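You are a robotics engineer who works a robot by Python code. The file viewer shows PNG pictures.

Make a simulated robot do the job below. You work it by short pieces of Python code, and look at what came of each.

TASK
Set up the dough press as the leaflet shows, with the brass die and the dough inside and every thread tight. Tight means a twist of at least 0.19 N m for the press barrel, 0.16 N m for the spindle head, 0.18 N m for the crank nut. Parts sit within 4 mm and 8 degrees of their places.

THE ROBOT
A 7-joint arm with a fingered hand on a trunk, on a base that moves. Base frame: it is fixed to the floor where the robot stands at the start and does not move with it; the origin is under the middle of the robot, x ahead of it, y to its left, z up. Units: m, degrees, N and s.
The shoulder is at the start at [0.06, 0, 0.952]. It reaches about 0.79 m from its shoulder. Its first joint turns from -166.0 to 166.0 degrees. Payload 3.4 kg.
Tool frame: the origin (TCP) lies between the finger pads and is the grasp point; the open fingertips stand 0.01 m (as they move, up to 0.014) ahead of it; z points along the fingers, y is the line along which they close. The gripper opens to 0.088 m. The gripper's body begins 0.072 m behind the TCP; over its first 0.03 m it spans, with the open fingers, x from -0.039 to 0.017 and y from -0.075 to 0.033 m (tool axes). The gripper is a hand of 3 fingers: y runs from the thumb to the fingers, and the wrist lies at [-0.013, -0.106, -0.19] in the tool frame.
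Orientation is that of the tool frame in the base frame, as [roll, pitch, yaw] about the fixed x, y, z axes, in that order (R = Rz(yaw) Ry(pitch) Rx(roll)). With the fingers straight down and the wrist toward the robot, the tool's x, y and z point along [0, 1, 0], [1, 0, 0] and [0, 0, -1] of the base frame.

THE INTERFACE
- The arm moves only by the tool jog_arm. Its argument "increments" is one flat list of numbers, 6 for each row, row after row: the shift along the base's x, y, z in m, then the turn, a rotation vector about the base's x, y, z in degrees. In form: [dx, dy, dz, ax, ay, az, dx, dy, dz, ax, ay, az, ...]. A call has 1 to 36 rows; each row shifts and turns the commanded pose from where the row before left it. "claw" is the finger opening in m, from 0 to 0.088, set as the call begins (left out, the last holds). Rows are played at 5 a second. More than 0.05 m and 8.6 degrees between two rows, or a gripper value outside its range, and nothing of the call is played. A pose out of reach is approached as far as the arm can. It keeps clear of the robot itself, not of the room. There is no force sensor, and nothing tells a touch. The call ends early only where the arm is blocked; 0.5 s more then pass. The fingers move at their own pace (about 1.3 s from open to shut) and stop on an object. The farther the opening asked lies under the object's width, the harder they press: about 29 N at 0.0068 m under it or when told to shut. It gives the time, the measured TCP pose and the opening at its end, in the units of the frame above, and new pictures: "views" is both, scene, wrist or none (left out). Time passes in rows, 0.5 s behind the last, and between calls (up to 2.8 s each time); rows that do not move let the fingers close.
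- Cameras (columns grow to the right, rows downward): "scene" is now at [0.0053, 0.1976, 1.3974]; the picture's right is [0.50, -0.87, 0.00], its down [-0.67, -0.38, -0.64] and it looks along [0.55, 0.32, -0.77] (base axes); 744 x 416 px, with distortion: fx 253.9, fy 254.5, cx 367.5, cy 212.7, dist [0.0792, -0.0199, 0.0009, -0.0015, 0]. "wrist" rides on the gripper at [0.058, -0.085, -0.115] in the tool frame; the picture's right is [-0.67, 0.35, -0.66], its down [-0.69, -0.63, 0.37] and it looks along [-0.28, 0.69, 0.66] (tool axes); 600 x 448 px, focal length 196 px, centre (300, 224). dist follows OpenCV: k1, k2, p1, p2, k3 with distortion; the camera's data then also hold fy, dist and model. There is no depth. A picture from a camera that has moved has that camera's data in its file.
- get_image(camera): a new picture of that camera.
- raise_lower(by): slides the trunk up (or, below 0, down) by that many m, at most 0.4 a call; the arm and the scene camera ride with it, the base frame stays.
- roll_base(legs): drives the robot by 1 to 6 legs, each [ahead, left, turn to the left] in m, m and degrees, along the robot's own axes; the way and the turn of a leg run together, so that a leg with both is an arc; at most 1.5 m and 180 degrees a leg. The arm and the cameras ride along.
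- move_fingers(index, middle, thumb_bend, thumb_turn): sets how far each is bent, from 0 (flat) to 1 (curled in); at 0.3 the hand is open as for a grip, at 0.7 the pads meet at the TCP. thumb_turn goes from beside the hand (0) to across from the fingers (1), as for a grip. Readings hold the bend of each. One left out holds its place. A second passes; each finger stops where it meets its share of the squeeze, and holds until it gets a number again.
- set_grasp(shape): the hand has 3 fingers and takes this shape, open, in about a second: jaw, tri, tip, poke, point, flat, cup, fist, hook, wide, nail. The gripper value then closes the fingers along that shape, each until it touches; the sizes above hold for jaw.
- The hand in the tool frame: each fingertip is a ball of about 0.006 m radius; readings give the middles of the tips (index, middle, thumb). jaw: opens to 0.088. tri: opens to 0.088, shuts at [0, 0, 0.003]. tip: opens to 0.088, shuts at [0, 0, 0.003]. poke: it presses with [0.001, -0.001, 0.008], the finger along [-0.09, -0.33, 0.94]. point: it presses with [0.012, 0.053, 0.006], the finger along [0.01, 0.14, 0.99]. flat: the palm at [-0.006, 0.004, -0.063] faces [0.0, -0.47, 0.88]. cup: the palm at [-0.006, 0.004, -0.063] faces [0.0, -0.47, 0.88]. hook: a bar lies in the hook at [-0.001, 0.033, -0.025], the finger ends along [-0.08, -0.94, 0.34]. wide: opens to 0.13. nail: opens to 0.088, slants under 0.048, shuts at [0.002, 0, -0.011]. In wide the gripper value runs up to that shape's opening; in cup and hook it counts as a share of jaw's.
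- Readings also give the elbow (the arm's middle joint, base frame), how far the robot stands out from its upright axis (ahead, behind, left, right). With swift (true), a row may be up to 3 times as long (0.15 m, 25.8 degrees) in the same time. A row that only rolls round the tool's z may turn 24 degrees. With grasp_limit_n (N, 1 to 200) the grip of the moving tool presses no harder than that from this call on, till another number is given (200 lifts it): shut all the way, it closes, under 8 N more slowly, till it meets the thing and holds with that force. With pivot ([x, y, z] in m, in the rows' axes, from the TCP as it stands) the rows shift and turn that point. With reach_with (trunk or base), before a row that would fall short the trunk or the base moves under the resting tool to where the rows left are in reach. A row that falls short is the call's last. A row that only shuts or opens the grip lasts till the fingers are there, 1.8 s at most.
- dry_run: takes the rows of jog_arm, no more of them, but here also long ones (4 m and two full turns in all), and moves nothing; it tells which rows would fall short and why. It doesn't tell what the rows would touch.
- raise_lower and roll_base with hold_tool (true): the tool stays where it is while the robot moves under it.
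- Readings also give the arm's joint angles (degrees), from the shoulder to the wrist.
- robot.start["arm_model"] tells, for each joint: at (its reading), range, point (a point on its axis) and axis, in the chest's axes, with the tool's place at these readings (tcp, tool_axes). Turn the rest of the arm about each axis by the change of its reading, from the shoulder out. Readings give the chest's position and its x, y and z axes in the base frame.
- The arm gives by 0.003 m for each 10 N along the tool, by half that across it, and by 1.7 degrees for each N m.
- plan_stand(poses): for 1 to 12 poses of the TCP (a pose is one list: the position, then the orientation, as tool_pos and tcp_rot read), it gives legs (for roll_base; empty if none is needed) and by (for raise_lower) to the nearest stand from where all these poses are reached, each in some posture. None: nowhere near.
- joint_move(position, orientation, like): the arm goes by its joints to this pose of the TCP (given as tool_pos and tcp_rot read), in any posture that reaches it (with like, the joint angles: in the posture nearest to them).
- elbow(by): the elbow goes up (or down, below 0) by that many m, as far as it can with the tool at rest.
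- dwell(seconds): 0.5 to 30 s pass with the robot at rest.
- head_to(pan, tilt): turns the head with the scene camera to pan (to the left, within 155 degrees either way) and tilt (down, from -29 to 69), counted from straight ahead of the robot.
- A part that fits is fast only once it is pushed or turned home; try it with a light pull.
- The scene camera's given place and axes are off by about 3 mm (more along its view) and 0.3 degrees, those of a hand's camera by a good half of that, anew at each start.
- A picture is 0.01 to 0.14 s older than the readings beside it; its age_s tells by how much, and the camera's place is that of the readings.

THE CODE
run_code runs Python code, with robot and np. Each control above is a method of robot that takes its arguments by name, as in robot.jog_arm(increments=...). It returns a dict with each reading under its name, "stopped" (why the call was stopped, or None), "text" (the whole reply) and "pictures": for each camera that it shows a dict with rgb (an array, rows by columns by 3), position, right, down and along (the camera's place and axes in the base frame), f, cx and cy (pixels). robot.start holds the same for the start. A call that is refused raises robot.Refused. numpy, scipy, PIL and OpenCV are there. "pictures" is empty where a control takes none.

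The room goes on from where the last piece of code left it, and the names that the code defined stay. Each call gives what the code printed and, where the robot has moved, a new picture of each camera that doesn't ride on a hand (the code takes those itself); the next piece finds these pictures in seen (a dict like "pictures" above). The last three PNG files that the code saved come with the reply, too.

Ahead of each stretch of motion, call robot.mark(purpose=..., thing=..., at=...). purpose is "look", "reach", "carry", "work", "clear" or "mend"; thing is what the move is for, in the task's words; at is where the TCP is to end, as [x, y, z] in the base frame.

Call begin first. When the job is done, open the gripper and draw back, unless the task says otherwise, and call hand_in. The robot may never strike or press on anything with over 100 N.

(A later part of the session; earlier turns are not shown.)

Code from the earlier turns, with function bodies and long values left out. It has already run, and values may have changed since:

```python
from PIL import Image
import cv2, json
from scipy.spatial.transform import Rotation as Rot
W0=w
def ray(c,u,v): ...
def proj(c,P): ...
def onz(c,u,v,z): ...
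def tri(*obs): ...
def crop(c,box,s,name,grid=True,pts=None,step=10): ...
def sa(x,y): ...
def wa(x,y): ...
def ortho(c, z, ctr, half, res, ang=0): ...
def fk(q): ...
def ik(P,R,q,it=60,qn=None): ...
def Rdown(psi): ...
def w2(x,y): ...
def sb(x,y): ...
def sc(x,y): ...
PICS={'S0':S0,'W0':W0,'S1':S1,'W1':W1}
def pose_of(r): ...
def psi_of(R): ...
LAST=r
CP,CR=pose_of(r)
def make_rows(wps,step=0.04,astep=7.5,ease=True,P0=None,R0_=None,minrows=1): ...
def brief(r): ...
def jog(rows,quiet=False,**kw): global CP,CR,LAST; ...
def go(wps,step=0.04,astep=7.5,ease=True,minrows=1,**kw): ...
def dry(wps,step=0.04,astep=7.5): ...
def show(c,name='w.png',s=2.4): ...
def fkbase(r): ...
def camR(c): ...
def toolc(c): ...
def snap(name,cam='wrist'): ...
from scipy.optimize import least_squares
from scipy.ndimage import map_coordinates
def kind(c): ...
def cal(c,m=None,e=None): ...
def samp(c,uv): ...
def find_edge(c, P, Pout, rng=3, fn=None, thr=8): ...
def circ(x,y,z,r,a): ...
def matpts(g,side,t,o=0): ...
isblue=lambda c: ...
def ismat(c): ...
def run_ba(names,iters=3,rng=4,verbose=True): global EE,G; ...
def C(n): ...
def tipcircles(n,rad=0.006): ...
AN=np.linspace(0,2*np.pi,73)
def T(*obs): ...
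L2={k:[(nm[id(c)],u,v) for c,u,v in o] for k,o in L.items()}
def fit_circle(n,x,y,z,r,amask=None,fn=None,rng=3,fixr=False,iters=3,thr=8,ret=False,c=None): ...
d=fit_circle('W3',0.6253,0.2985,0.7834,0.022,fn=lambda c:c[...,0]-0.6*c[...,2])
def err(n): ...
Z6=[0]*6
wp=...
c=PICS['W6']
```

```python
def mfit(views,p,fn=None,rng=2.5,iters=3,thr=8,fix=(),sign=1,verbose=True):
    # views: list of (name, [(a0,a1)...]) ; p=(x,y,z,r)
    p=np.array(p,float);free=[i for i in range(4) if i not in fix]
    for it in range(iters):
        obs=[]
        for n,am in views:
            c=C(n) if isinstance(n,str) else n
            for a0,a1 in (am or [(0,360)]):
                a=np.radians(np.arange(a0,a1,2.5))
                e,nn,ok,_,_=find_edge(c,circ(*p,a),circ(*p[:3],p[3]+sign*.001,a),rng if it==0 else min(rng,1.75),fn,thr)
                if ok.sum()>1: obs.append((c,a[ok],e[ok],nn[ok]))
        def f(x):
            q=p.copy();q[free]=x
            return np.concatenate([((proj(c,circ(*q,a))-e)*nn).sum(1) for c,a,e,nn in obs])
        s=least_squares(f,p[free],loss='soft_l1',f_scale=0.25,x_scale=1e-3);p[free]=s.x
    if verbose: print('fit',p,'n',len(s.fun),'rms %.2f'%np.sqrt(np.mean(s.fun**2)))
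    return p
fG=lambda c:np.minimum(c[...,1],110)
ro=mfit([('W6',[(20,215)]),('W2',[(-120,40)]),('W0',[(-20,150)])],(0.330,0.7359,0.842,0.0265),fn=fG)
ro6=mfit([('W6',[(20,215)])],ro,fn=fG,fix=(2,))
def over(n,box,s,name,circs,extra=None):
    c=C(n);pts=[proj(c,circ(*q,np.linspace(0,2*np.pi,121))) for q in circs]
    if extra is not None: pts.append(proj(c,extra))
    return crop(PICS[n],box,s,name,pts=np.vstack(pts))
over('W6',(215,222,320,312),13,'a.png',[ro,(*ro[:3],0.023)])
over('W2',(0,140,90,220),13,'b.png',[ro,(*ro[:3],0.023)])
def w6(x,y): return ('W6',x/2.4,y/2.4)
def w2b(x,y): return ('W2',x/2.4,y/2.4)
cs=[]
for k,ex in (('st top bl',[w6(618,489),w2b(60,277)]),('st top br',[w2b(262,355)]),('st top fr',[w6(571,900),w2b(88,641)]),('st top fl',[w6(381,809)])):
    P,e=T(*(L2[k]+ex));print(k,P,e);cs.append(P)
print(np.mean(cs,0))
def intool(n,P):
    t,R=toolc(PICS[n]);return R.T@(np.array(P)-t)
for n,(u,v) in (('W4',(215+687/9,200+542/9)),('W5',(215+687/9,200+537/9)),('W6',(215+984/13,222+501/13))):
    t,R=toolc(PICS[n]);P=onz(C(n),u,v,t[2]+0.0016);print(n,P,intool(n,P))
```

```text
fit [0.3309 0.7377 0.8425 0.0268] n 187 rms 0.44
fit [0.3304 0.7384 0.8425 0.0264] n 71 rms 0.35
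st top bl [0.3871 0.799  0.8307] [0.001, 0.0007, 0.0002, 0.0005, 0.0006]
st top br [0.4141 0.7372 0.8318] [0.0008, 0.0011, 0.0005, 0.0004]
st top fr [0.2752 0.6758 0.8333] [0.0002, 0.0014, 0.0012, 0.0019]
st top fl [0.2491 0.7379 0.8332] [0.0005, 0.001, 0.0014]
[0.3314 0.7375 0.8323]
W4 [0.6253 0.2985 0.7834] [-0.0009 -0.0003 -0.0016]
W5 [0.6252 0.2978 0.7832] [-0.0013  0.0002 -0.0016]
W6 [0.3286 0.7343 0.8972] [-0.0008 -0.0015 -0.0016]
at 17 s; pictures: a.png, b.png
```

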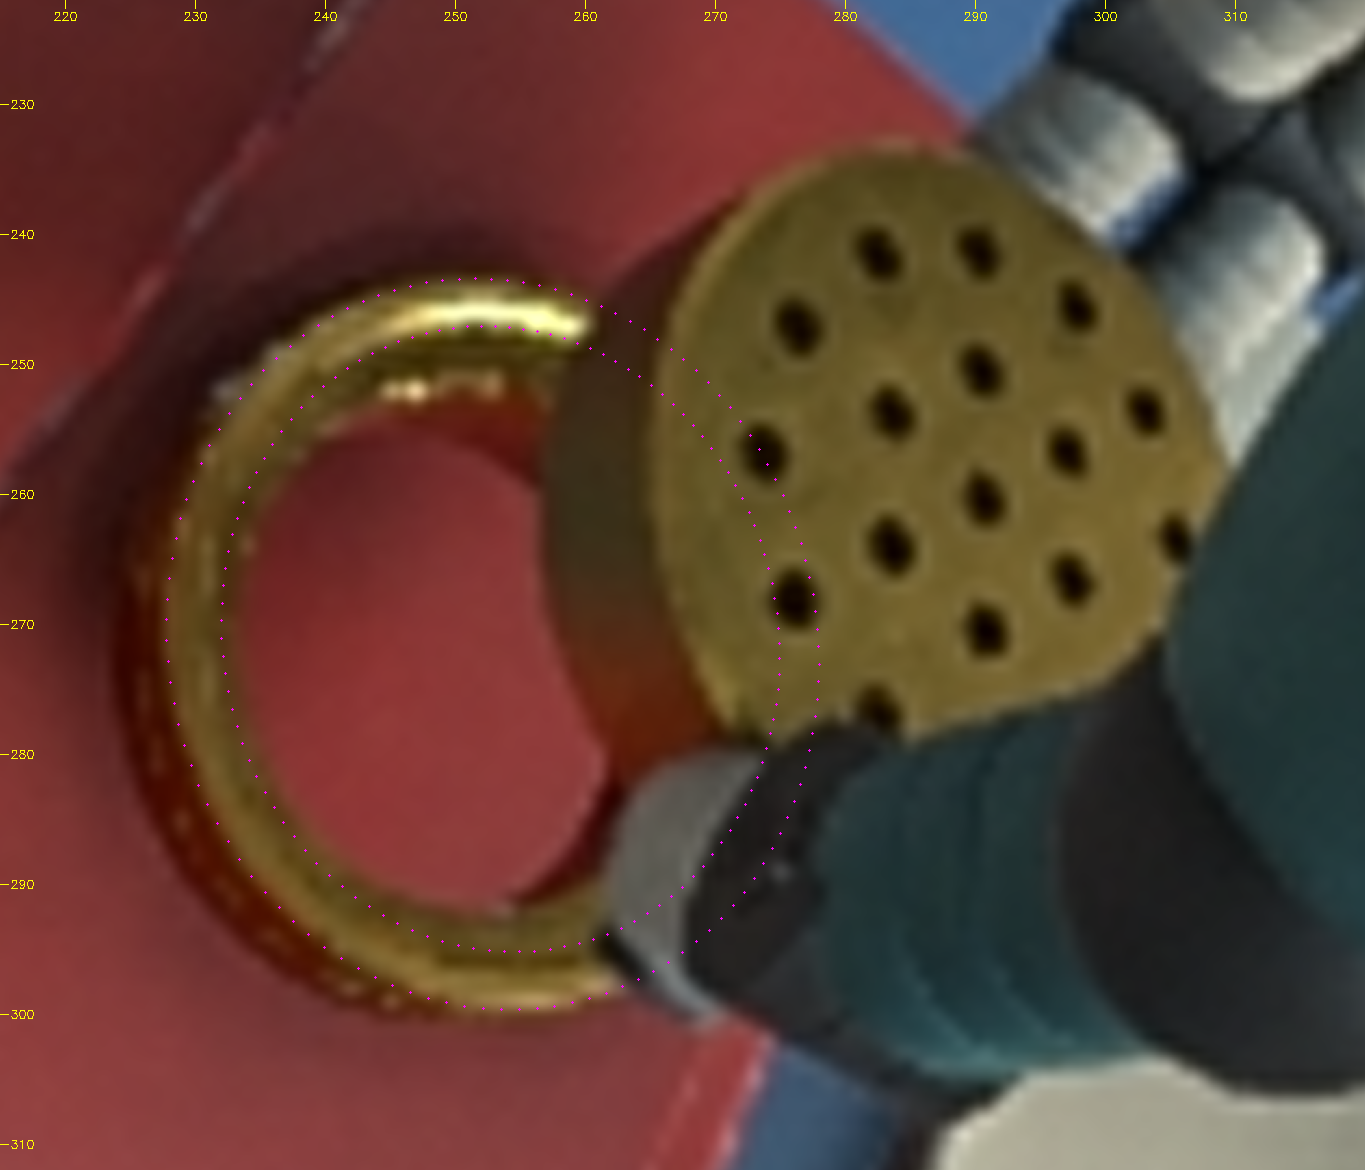

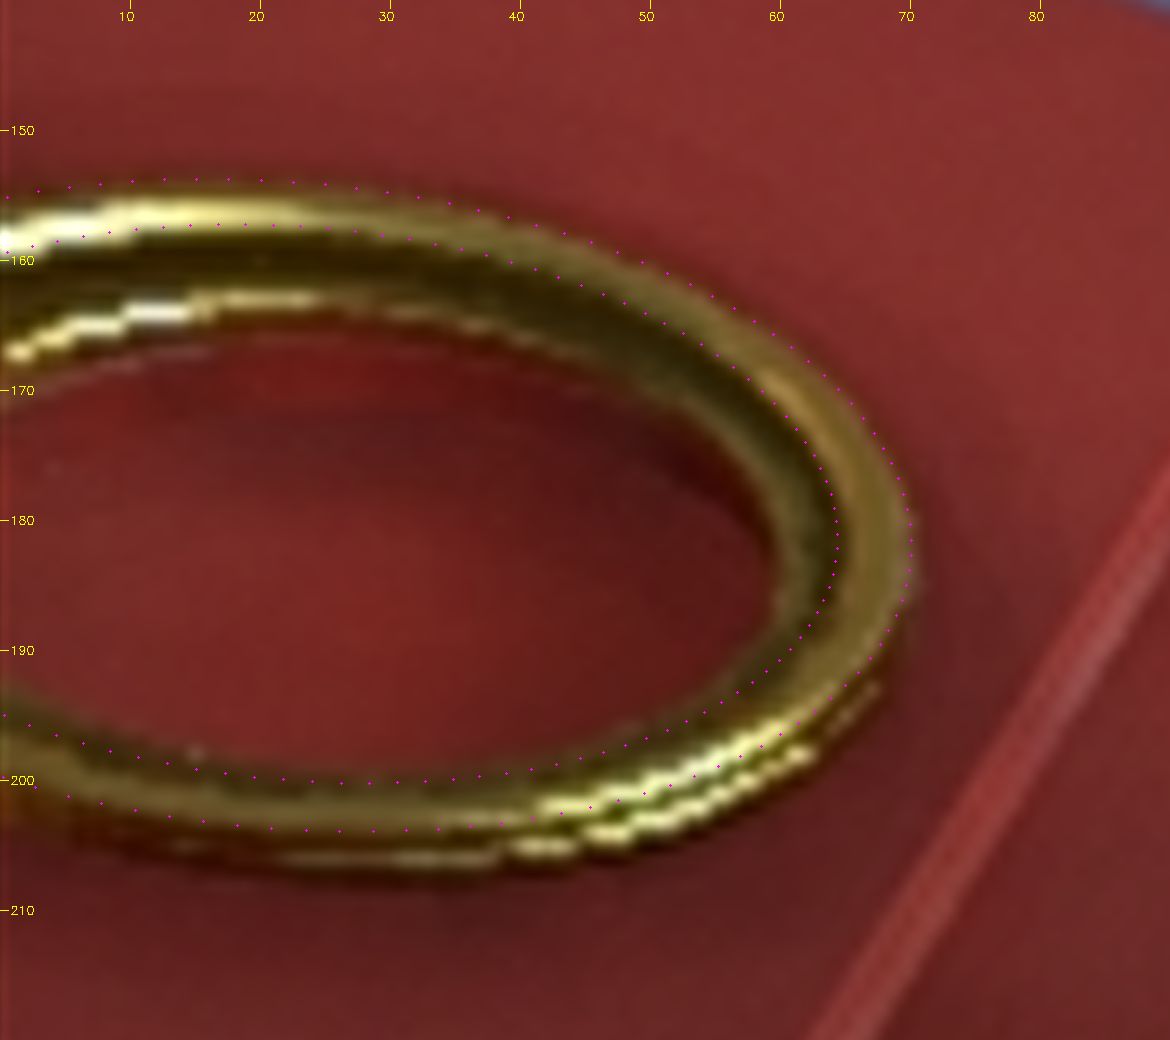

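```python
RING=np.array([0.3307,0.7380,0.8425])
dP=np.array([0.0021,0.0037,-0.036])
go([(CP+dP*[1,1,0.5],CR),(CP+dP,CR)],step=0.012)
c=snap('W7')
t,R=toolc(c);P=onz(C('W7'),215+984/13,222+501/13,t[2]+0.0016);print('die',P)
over('W7',(235,215,330,305),13,'a.png',[ro,(*ro[:3],0.0233),(P[0],P[1],P[2]-0.014,0.0225),(P[0],P[1],P[2],0.0222)]);
```

```text
t 18.9 pos [0.3329 0.7391 0.8602] psi 19.9 rot [-179.9, -0.3, 109.9] w 0.0366 stop None 
   err mm [ 1.8 -0.6  1.2] rot err [ 0.25  0.2  -0.1 ] q [-146.2, -25.9, -105.1, 117.1, -73.7, 47.2, 86.5] 
   tips [[0.0051, 0.0238, 0.0029], [-0.0093, 0.024, 0.0037], [-0.0005, -0.0279, 0.0029]] bend [0.53, 0.54, 0.51, 1.0]
W7 rest pose [0.3317 0.7385 0.859 ] psi 19.79 err mm [ 0.6 -1.2 -0. ] rot err [ 0.06  0.18 -0.21]
die [0.3313 0.7372 0.8606]
at 19 s; pictures: scene, a.png
```

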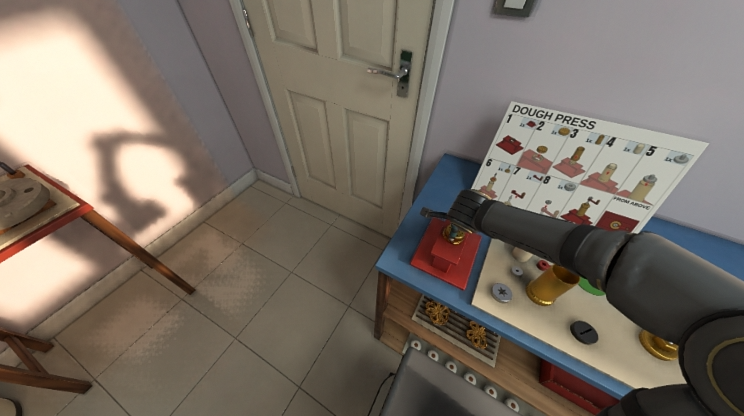

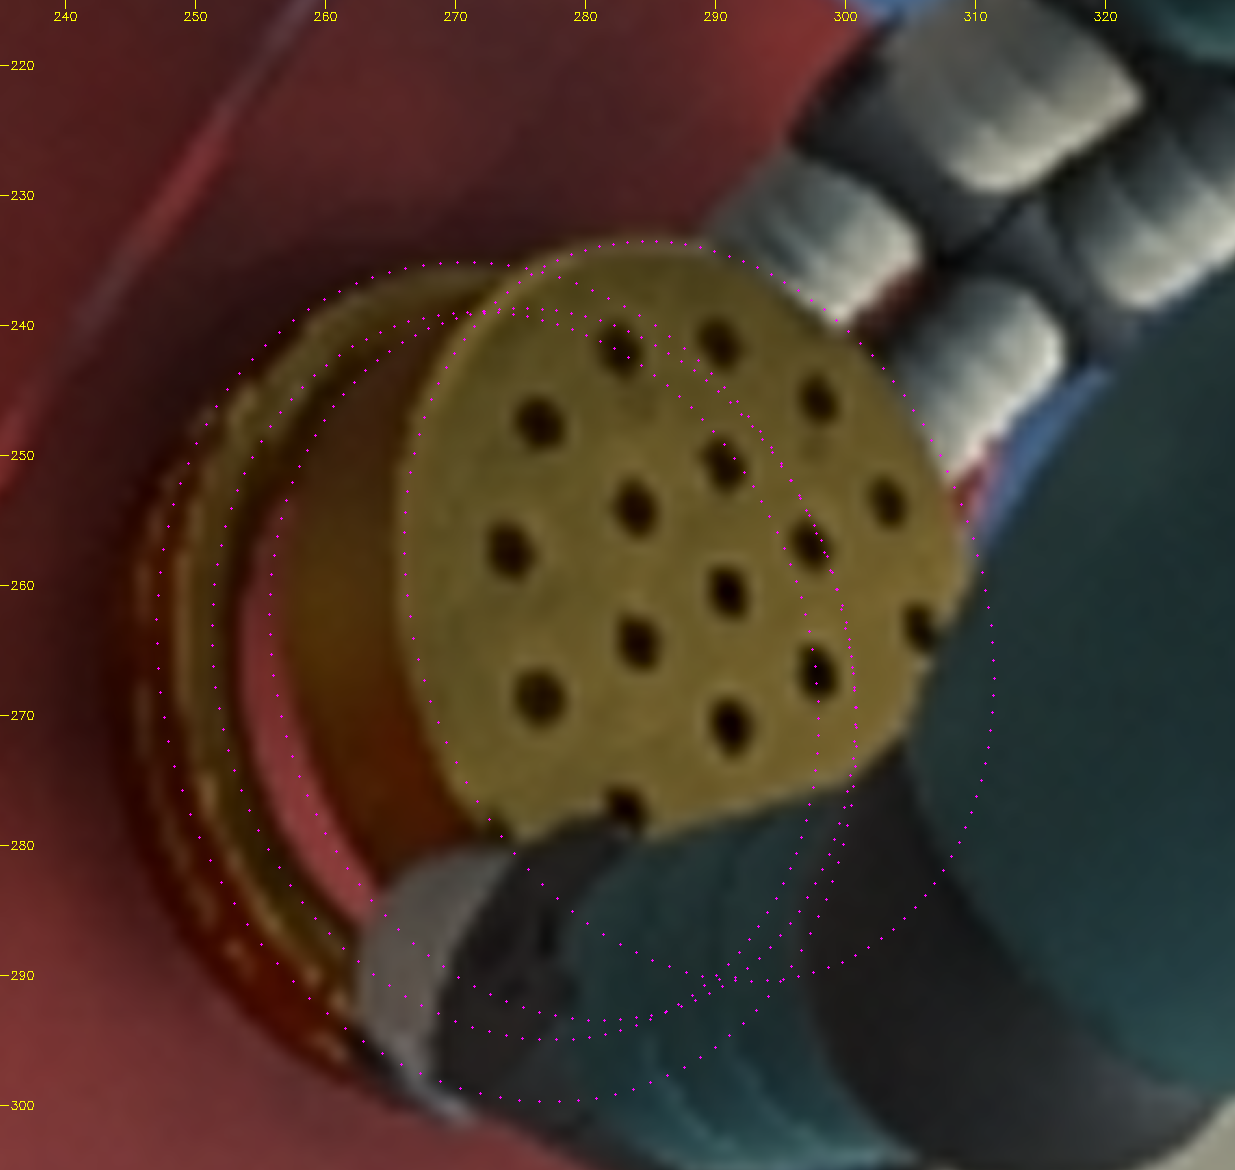

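```python
go([(CP+[0,0.0003,-0.0078],CR)],step=0.003,ease=False)
c=snap('W8')
t,R=toolc(c);P=onz(C('W8'),215+984/13,222+501/13,t[2]+0.0016);print('die',P)
over('W8',(235,215,330,305),13,'a.png',[ro,(*ro[:3],0.0233),(P[0],P[1],P[2],0.0222)]);
```

```text
t 20.1 pos [0.333  0.7399 0.8556] psi 19.9 rot [179.6, 0.0, 109.9] w 0.0372 stop None 
   err mm [ 1.9 -0.1  4.4] rot err [ 0.14 -0.38 -0.1 ] q [-147.9, -26.6, -106.6, 117.1, -75.2, 47.5, 87.7] 
   tips [[0.0047, 0.0234, 0.0027], [-0.0088, 0.0232, 0.0031], [-0.0018, -0.029, 0.0028]] bend [0.55, 0.55, 0.51, 1.0]
W8 rest pose [0.3312 0.7384 0.8543] psi 19.85 err mm [ 0.1 -1.6  3.1] rot err [-0.17 -0.09 -0.15]
die [0.3308 0.737  0.8559]
at 20 s; pictures: scene, a.png
```

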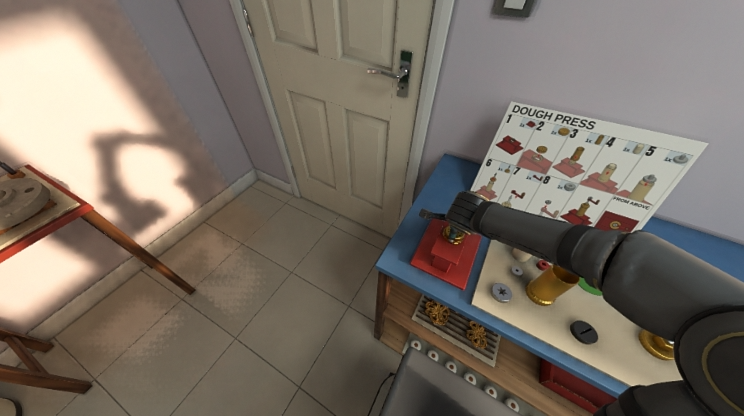

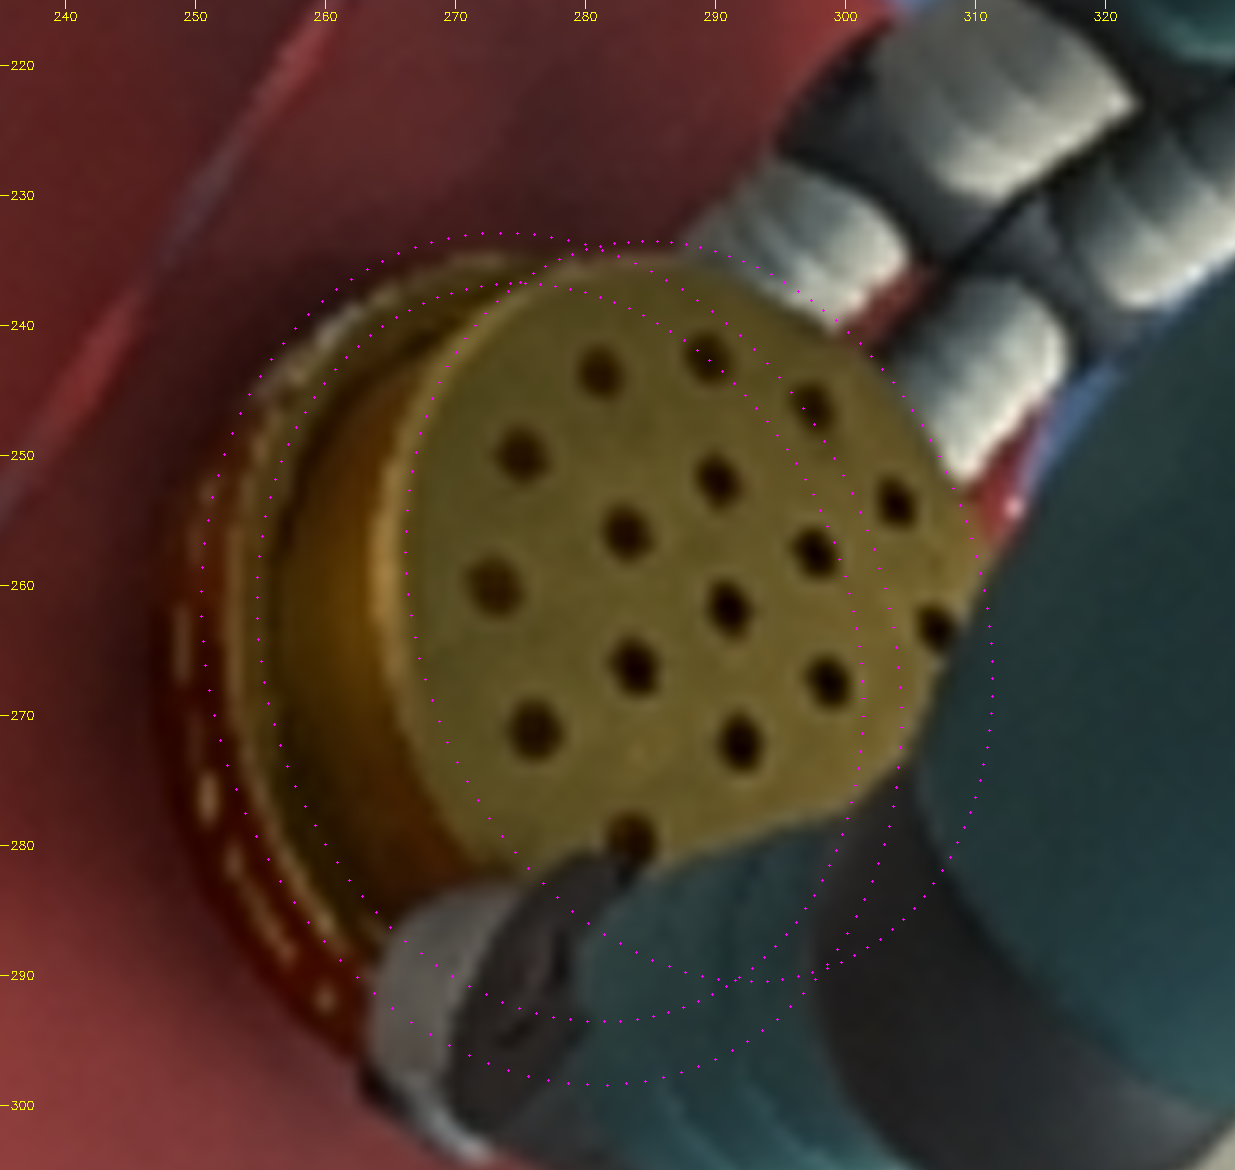

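```python
def blobs(n,guess,r=2.6):
    g=PICS[n]['rgb'].astype(float)[...,:2].sum(2);out=[]
    for u,v in guess:
        for it in range(4):
            yy,xx=np.mgrid[-r-1:r+1.01:0.25,-r-1:r+1.01:0.25];val=map_coordinates(g,[v+yy,u+xx],order=1);rr=np.hypot(xx,yy)
            bg=np.median(val[rr>r]);w=np.clip((bg-val)/(bg-val.min())-0.3,0,None)*(rr<r);u+=(w*xx).sum()/w.sum();v+=(w*yy).sum()/w.sum()
        out.append((u,v))
    return np.array(out)
g7=np.array([(727,592),(724,464),(811,544),(817,672),(731,727),(638,644),(634,509),(620,348),(718,343),(817,402),(888,503),(511,550),(539,423),(538,697)])/13+[235,215]
g8=np.array([(729,607),(718,481),(814,552),(828,682),(740,743),(635,667),(626,533),(600,372),(708,358),(811,405),(895,502),(495,587),(522,455),(534,731)])/13+[235,215]
h7=blobs('W7',g7);h8=blobs('W8',g8)
t7,R7=toolc(PICS['W7']);PAT=np.array([onz(C('W7'),u,v,t7[2]+0.0016) for u,v in h7]);PAT-=PAT[0]
rr=np.linalg.norm(PAT,axis=1);aa=np.degrees(np.arctan2(PAT[:,1],PAT[:,0]));print(rr,aa)
a0=np.mean(((aa[1:]-aa[1]+15)%30)-15)+aa[1];ai=np.radians(a0+np.round((aa-a0)/30)*30);ri=np.r_[0,[rr[1:7].mean()]*6,[rr[7:].mean()]*7]
PAT=np.stack([ri*np.cos(ai),ri*np.sin(ai),0*ri],1)
def pnp(n,h,P0,pat=PAT):
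    c=C(n);f=lambda x:(proj(c,x[:3]+Rot.from_rotvec(x[3:]).apply(pat))-h).ravel()
    s=least_squares(f,np.r_[P0,0,0,0],x_scale=[1e-3]*3+[.02]*3);R=Rot.from_rotvec(s.x[3:]).as_matrix()
    print(n,'top',s.x[:3],'normal',R[:,2],'tilt %.1f toward %.0f'%(np.degrees(np.arccos(R[2,2])),np.degrees(np.arctan2(R[1,2],R[0,2]))),'bottom',s.x[:3]-0.014*R[:,2],'rms',s.fun.std().round(2));return s.x[:3],R
pnp('W7',h7,[.331,.737,.86]);pnp('W8',h8,[.331,.737,.855])
fG2=lambda c:np.minimum(c[...,1],55)
for n in ('W7','W8'):
    mfit([(n,[(50,175)])],ro,fn=fG2,fix=(2,3),rng=2,thr=4)
mfit([('W6',[(50,175)])],ro,fn=fG2,fix=(2,3),rng=2,thr=4)
```

```text
[0.     0.008  0.0078 0.0079 0.008  0.0078 0.0079 0.0158 0.0159 0.0158 0.0156 0.0157 0.0158 0.0157] [   0.       51.0556   -8.2096  -69.7403 -129.4772  171.6641  110.6317   80.6846   51.267    21.3401   -8.5201  141.1575  110.8006  171.6453]
W7 top [0.3309 0.7372 0.8614] normal [ 0.0107 -0.0196  0.9998] tilt 1.3 toward -61 bottom [0.3307 0.7375 0.8474] rms 0.03
W8 top [0.3293 0.7364 0.8572] normal [-0.0472  0.0675  0.9966] tilt 4.7 toward 125 bottom [0.33   0.7354 0.8433] rms 0.03
fit [0.3317 0.7372 0.8425 0.0268] n 48 rms 0.33
fit [0.3313 0.7365 0.8425 0.0268] n 49 rms 0.52
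fit [0.3308 0.7384 0.8425 0.0268] n 50 rms 0.35
at 20 s; pictures: none, as the robot has not moved
```

```python
robot.mark(purpose='mend',thing='brass die',at=[0.3305,0.7402,0.852])
jog([[0,0.0002,0.0016,0,0,0],[-0.0004,0.0009,0,0,0,0],[-0.0004,0.0009,0,0,0,0],Z6,[0,0,-0.001,0,0,0]])
c=snap('W9')
over('W9',(235,215,330,305),13,'a.png',[ro]);
h9=blobs('W9',(h7+h8)/2);pnp('W9',h9,[.331,.737,.855]);mfit([('W9',[(50,175)])],ro,fn=fG2,fix=(2,3),rng=2,thr=4)
```

```text
t 21.3 pos [0.3325 0.7421 0.8558] psi 19.8 rot [-180.0, 0.2, 109.8] w 0.0366 stop None 
   err mm [2.2 0.1 4. ] rot err [-0.19 -0.07 -0.2 ] q [-148.5, -26.9, -106.8, 116.6, -75.1, 48.0, 87.5] 
   tips [[0.0047, 0.0234, 0.0027], [-0.0088, 0.0232, 0.0031], [-0.0009, -0.0296, 0.0031]] bend [0.55, 0.55, 0.51, 1.0]
W9 rest pose [0.3317 0.7409 0.8551] psi 19.72 err mm [ 1.4 -1.1  3.3] rot err [-0.3  -0.09 -0.28]
W9 top [0.3299 0.7391 0.8576] normal [-0.0198  0.037   0.9991] tilt 2.4 toward 118 bottom [0.3302 0.7386 0.8436] rms 0.04
fit [0.3327 0.738  0.8425 0.0268] n 48 rms 0.57
at 21 s; pictures: scene, a.png
```

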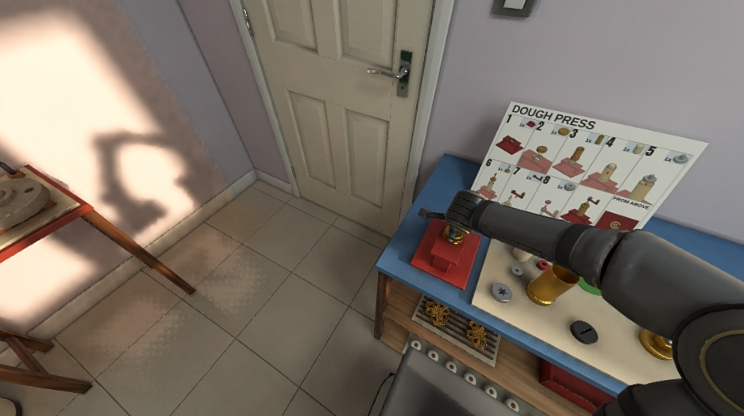

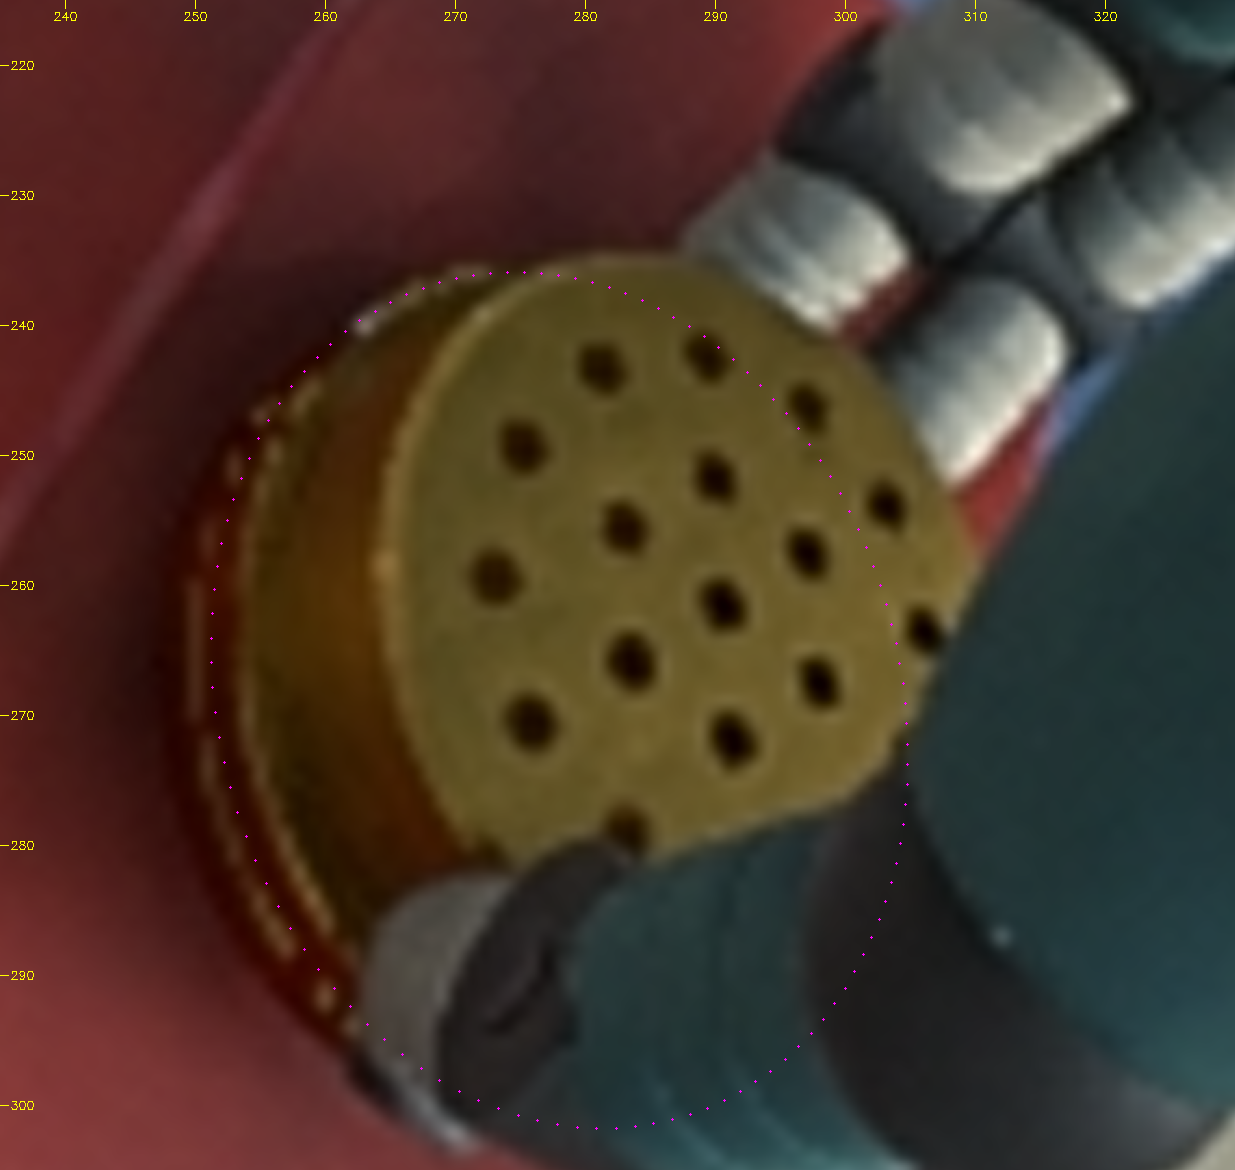

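```python
robot.mark(purpose='clear',thing='brass die',at=[0.331,0.740,0.875])
jog([[0,0,0.002,0,0,0],[0,0,0.0005,0,0,0],Z6,[0,0,0.004,0,0,0],[0,0,0.008,0,0,0],[0,0,0.008,0,0,0]],claw=0.068)
c=snap('W10')
over('W10',(225,215,330,305),13,'a.png',[ro]);
```

```text
t 23.2 pos [0.332  0.7425 0.8743] psi 19.9 rot [-179.8, 0.0, 109.9] w 0.071 stop None 
   err mm [1.7 0.5 0. ] rot err [-0.07  0.19 -0.1 ] q [-145.3, -25.6, -102.9, 114.9, -70.7, 49.4, 83.2] 
   tips [[0.0046, 0.0396, 0.0042], [-0.0086, 0.0402, 0.0024], [0.0001, -0.0409, 0.0034]] bend [0.39, 0.39, 0.37, 0.99]
W10 rest pose [0.3326 0.7424 0.8752] psi 19.87 err mm [2.3 0.4 0.9] rot err [-0.35  0.28 -0.13]
at 23 s; pictures: scene, a.png
```

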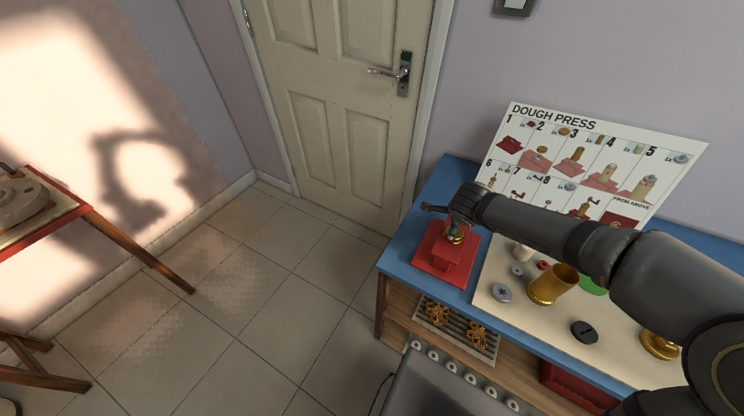

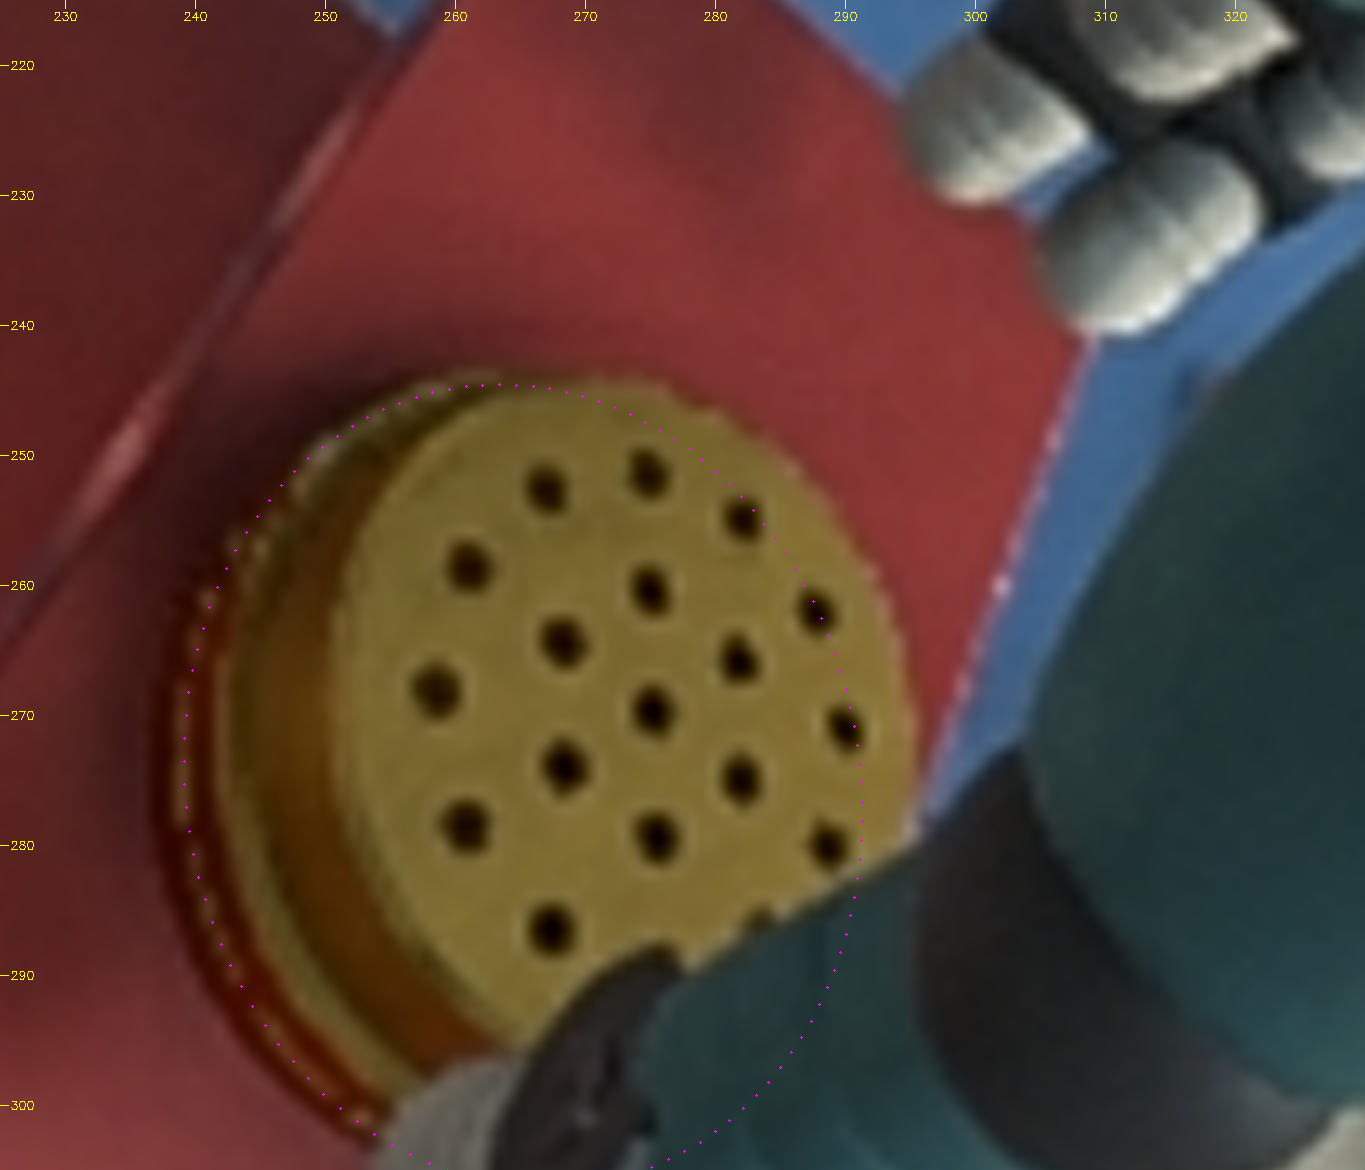

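```python
g10=np.array([(653,711),(650,590),(739,660),(742,779),(657,838),(565,767),(563,642),(547,490),(648,473),(742,517),(816,611),(436,691),(469,567),(466,826)])/13+[225,215]
h10=blobs('W10',g10);pnp('W10',h10,[.331,.737,.855])
mfit([('W10',[(50,175)])],ro+[0.002,0,0,0],fn=fG2,fix=(2,3),rng=2,thr=4)
PICS['S4']=seen['scene']
a=crop(PICS['S3'],(400,205,500,300),7,None);b=crop(PICS['S4'],(400,205,500,300),7,None)
Image.fromarray(np.hstack([a,b])).save('a.png')
def lk(n0,n1,uv,guess=None,win=13):
    g0=cv2.cvtColor(PICS[n0]['rgb'],cv2.COLOR_RGB2GRAY);g1=cv2.cvtColor(PICS[n1]['rgb'],cv2.COLOR_RGB2GRAY)
    uv=np.array(uv,np.float32).reshape(-1,1,2);gs=uv.copy() if guess is None else np.array(guess,np.float32).reshape(-1,1,2)
    o,st,e=cv2.calcOpticalFlowPyrLK(g0,g1,uv,gs,winSize=(win,win),maxLevel=0,flags=cv2.OPTFLOW_USE_INITIAL_FLOW);return o.reshape(-1,2)
pp=np.array([(410.5,263.5),(465,289),(471,304),(377,265),(502,292),(431,251.5),(457,264)])
print(lk('S3','S4',pp)-pp)
show(PICS['W10'],'w.png')
```

```text
W10 top [0.3297 0.7391 0.8568] normal [0.0005 0.0003 1.    ] tilt 0.0 toward 33 bottom [0.3297 0.7391 0.8428] rms 0.05
fit [0.3332 0.7382 0.8425 0.0268] n 47 rms 0.47
[[ 0.0046  0.9543]
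 [ 0.2505  0.181 ]
 [ 0.2323  0.1069]
 [ 0.3282 -0.0545]
 [ 0.0928 -0.0152]
 [ 0.5615  0.0761]
 [ 0.5162  0.291 ]]
at 23 s; pictures: a.png, w.png
```

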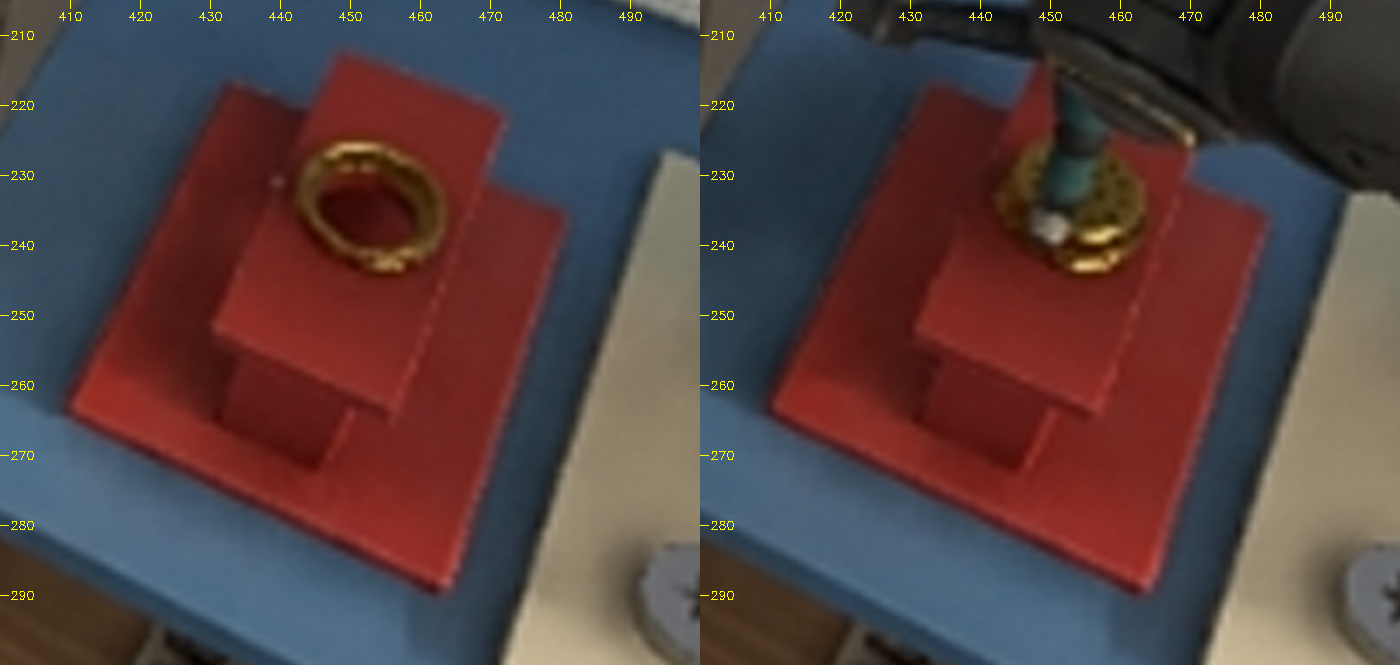

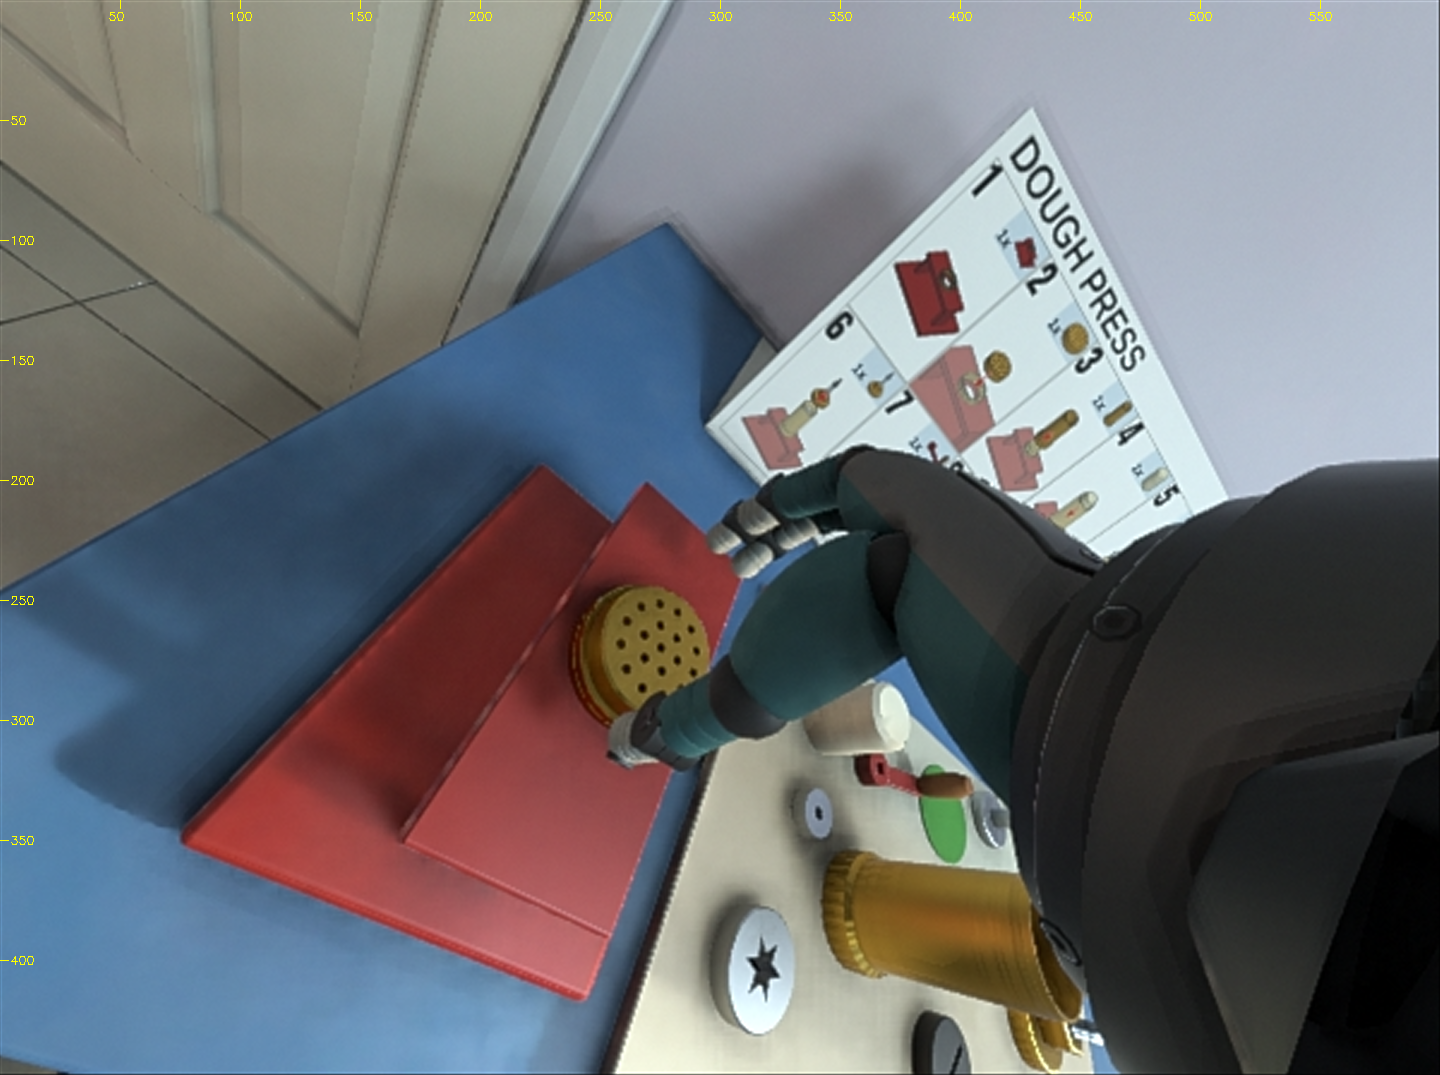

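```python
fB=lambda c:c[...,0]+c[...,1]
bt=mfit([('W2',None),('W6',None),('W0',None),('S1',None)],(0.4124,0.518,0.8808,0.0245),fn=fB,sign=-1,rng=2.5)
a=over('W2',(205,215,285,285),10,None,[bt,(*bt[:3],0.0268),(bt[0],bt[1],0.7695,0.031)]);b=over('W6',(320,340,440,420),10,None,[bt,(*bt[:3],0.0268),(bt[0],bt[1],0.7695,0.031),(bt[0],bt[1],0.7845,0.031)])
Image.fromarray(a).save('a.png');Image.fromarray(b).save('b.png')
robot.mark(purpose='reach',thing='press barrel',at=[float(bt[0]),float(bt[1]),0.862])
r=robot.raise_lower(by=0.15);LAST=r;CP=CP+[0,0,0.15];brief(r);print(r['text'])
```

```text
fit [0.4134 0.5178 0.8803 0.0243] n 568 rms 0.38
t 25.5 pos [0.3315 0.7428 1.0242] psi 19.9 rot [-179.8, 0.0, 109.9] w 0.0711 stop None 
   err mm [ 1.2  0.8 -0.1] rot err [-0.07  0.19 -0.1 ] q [-145.0, -26.0, -102.6, 115.0, -71.1, 49.6, 83.4] 
   tips [[0.0046, 0.0396, 0.0042], [-0.0086, 0.0402, 0.0024], [0.0001, -0.0409, 0.0034]] bend [0.39, 0.39, 0.37, 0.99]
time: 25.5
tool_pos: [0.3315, 0.7428, 1.0242]
tcp_rot: [-179.8, 0.0, 109.9]
width: 0.0711
shape: jaw
bend: [0.39, 0.39, 0.37, 0.99]
fingertips: [[0.0046, 0.0396, 0.0042], [-0.0086, 0.0402, 0.0024], [0.0001, -0.0409, 0.0034]]
joint angles: [-145.0, -26.0, -102.6, 115.0, -71.1, 49.6, 83.4]
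elbow: [0.1652, 0.4124, 1.3329]
trunk travel left (down, up): [-0.575, 0.015]
robot x, y, heading: [-0.0162, 0.3813, 23.1]
stands out: [0.522, 0.258, 0.278, 0.264]
chest position: [-0.0153, 0.3829, 1.1008]
chest axes: [[0.9195, 0.3931, 0.0003], [-0.3931, 0.9195, -0.0007], [-0.0006, 0.0005, 1.0]]
head pan, tilt: [29.8, 50.3]
at 26 s; pictures: scene, a.png, b.png
```

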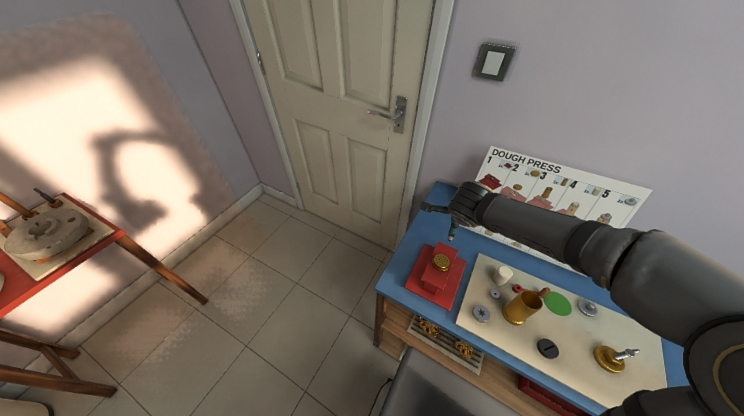

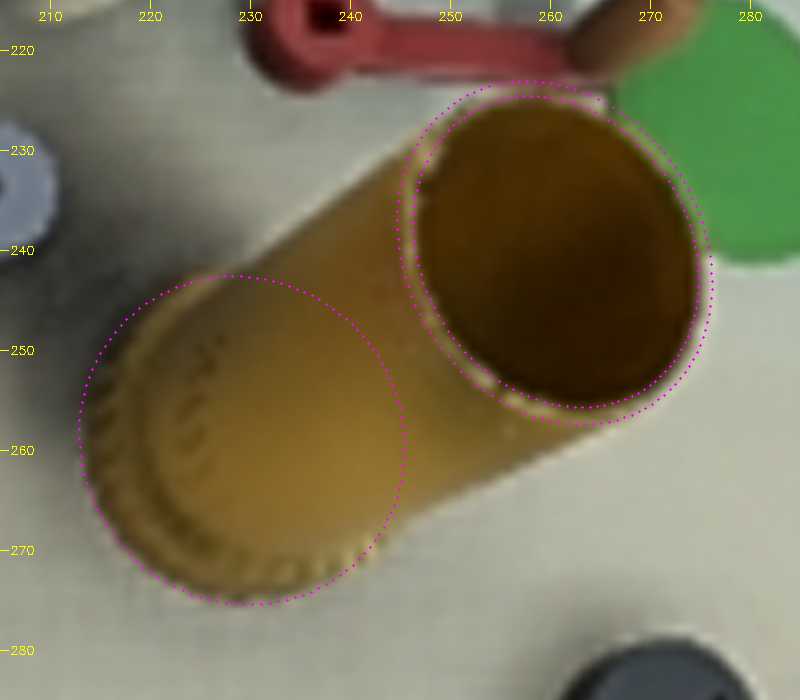

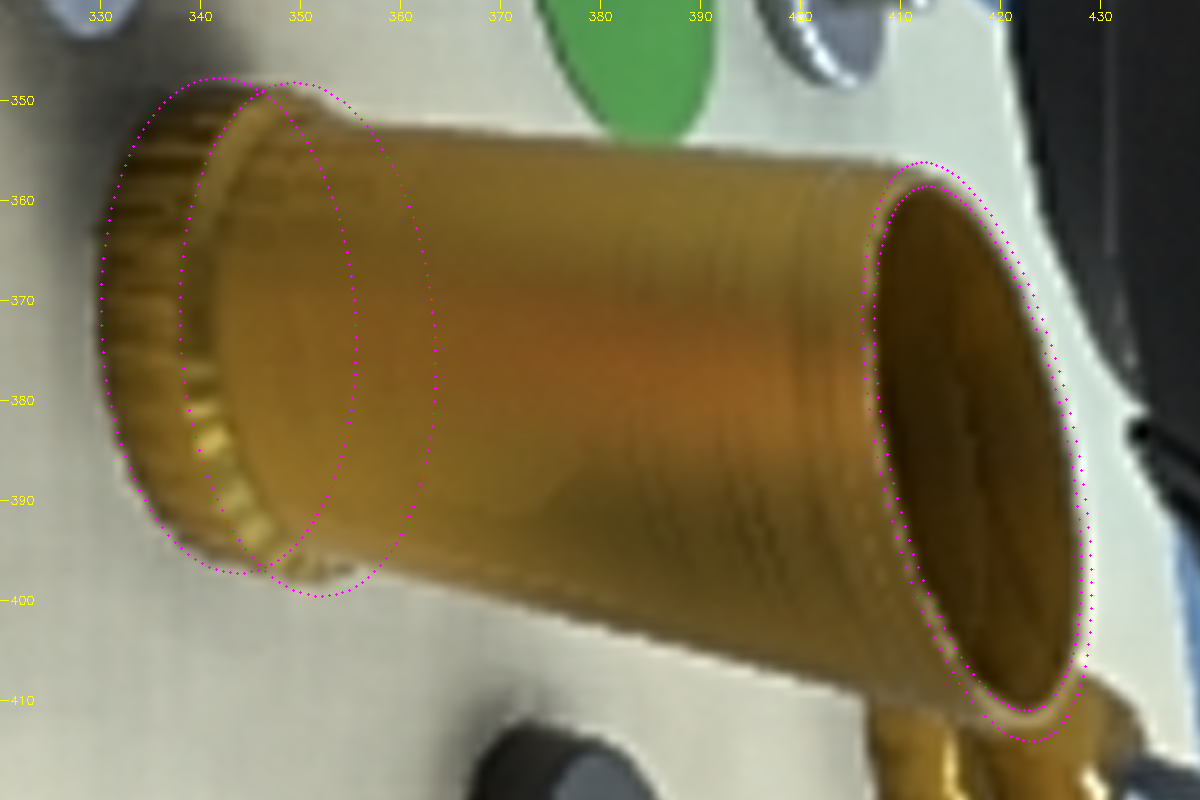

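```python
def rowsto(wps,P0=None,R0_=None):
    P=CP.copy() if P0 is None else P0;R=CR.copy() if R0_ is None else R0_;rows=[]
    for Pn,Rn in wps:
        rows.append(np.r_[np.array(Pn)-P,np.degrees(Rot.from_matrix(Rn@R.T).as_rotvec())]);P,R=np.array(Pn),Rn
    return np.array(rows)
def dryl(wps):
    t=robot.dry_run(increments=[float(x) for x in rowsto(wps).ravel()])['text'];print(t.split('fingertips')[0].strip());return t
BAR=np.array([0.4134,0.5178,0.8803])
for top in (150,180,200):
    wp=[([BAR[0],BAR[1],0.93],Rdown(80)),([BAR[0],BAR[1],0.86],Rdown(80)),([BAR[0],BAR[1],0.96],Rdown(90)),([0.3305,0.738,0.96],Rdown(top)),([0.3305,0.738,0.925],Rdown(top))]
    ps=list(range(top-15,-150,-15));wp+=[([0.3305,0.738,0.925],Rdown(p_)) for p_ in ps]
    print(top,list(zip(range(6,40),ps)));dryl(wp)
```

```text
150 [(6, 135), (7, 120), (8, 105), (9, 90), (10, 75), (11, 60), (12, 45), (13, 30), (14, 15), (15, 0), (16, -15), (17, -30), (18, -45), (19, -60), (20, -75), (21, -90), (22, -105), (23, -120), (24, -135)]
would fall short: row 18, 19, 20, 21, 22, 23, 24 (row 18: joint 1, 2, 6 at its end (1 is at the shoulder); short by 0.001 m and 16.0 degrees; another posture of the arm reaches the last pose; with reach_with the robot looks for a place from which the rows are in reach)
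180 [(6, 165), (7, 150), (8, 135), (9, 120), (10, 105), (11, 90), (12, 75), (13, 60), (14, 45), (15, 30), (16, 15), (17, 0), (18, -15), (19, -30), (20, -45), (21, -60), (22, -75), (23, -90), (24, -105), (25, -120), (26, -135)]
would fall short: row 20, 21, 22, 23, 24, 25, 26 (row 20: joint 1, 2, 6 at its end (1 is at the shoulder); short by 0.001 m and 16.0 degrees; another posture of the arm reaches the last pose; with reach_with the robot looks for a place from which the rows are in reach)
200 [(6, 185), (7, 170), (8, 155), (9, 140), (10, 125), (11, 110), (12, 95), (13, 80), (14, 65), (15, 50), (16, 35), (17, 20), (18, 5), (19, -10), (20, -25), (21, -40), (22, -55), (23, -70), (24, -85), (25, -100), (26, -115), (27, -130), (28, -145)]
would fall short: row 4, 5, 6, 21, 22, 23, 24, 25, 26, 27, 28 (row 4: joint 1, 2 at its end (1 is at the shoulder); short by 0.024 m and 10.0 degrees; another posture of the arm reaches the last pose; with reach_with the robot looks for a place from which the rows are in reach)
at 26 s; pictures: scene
```

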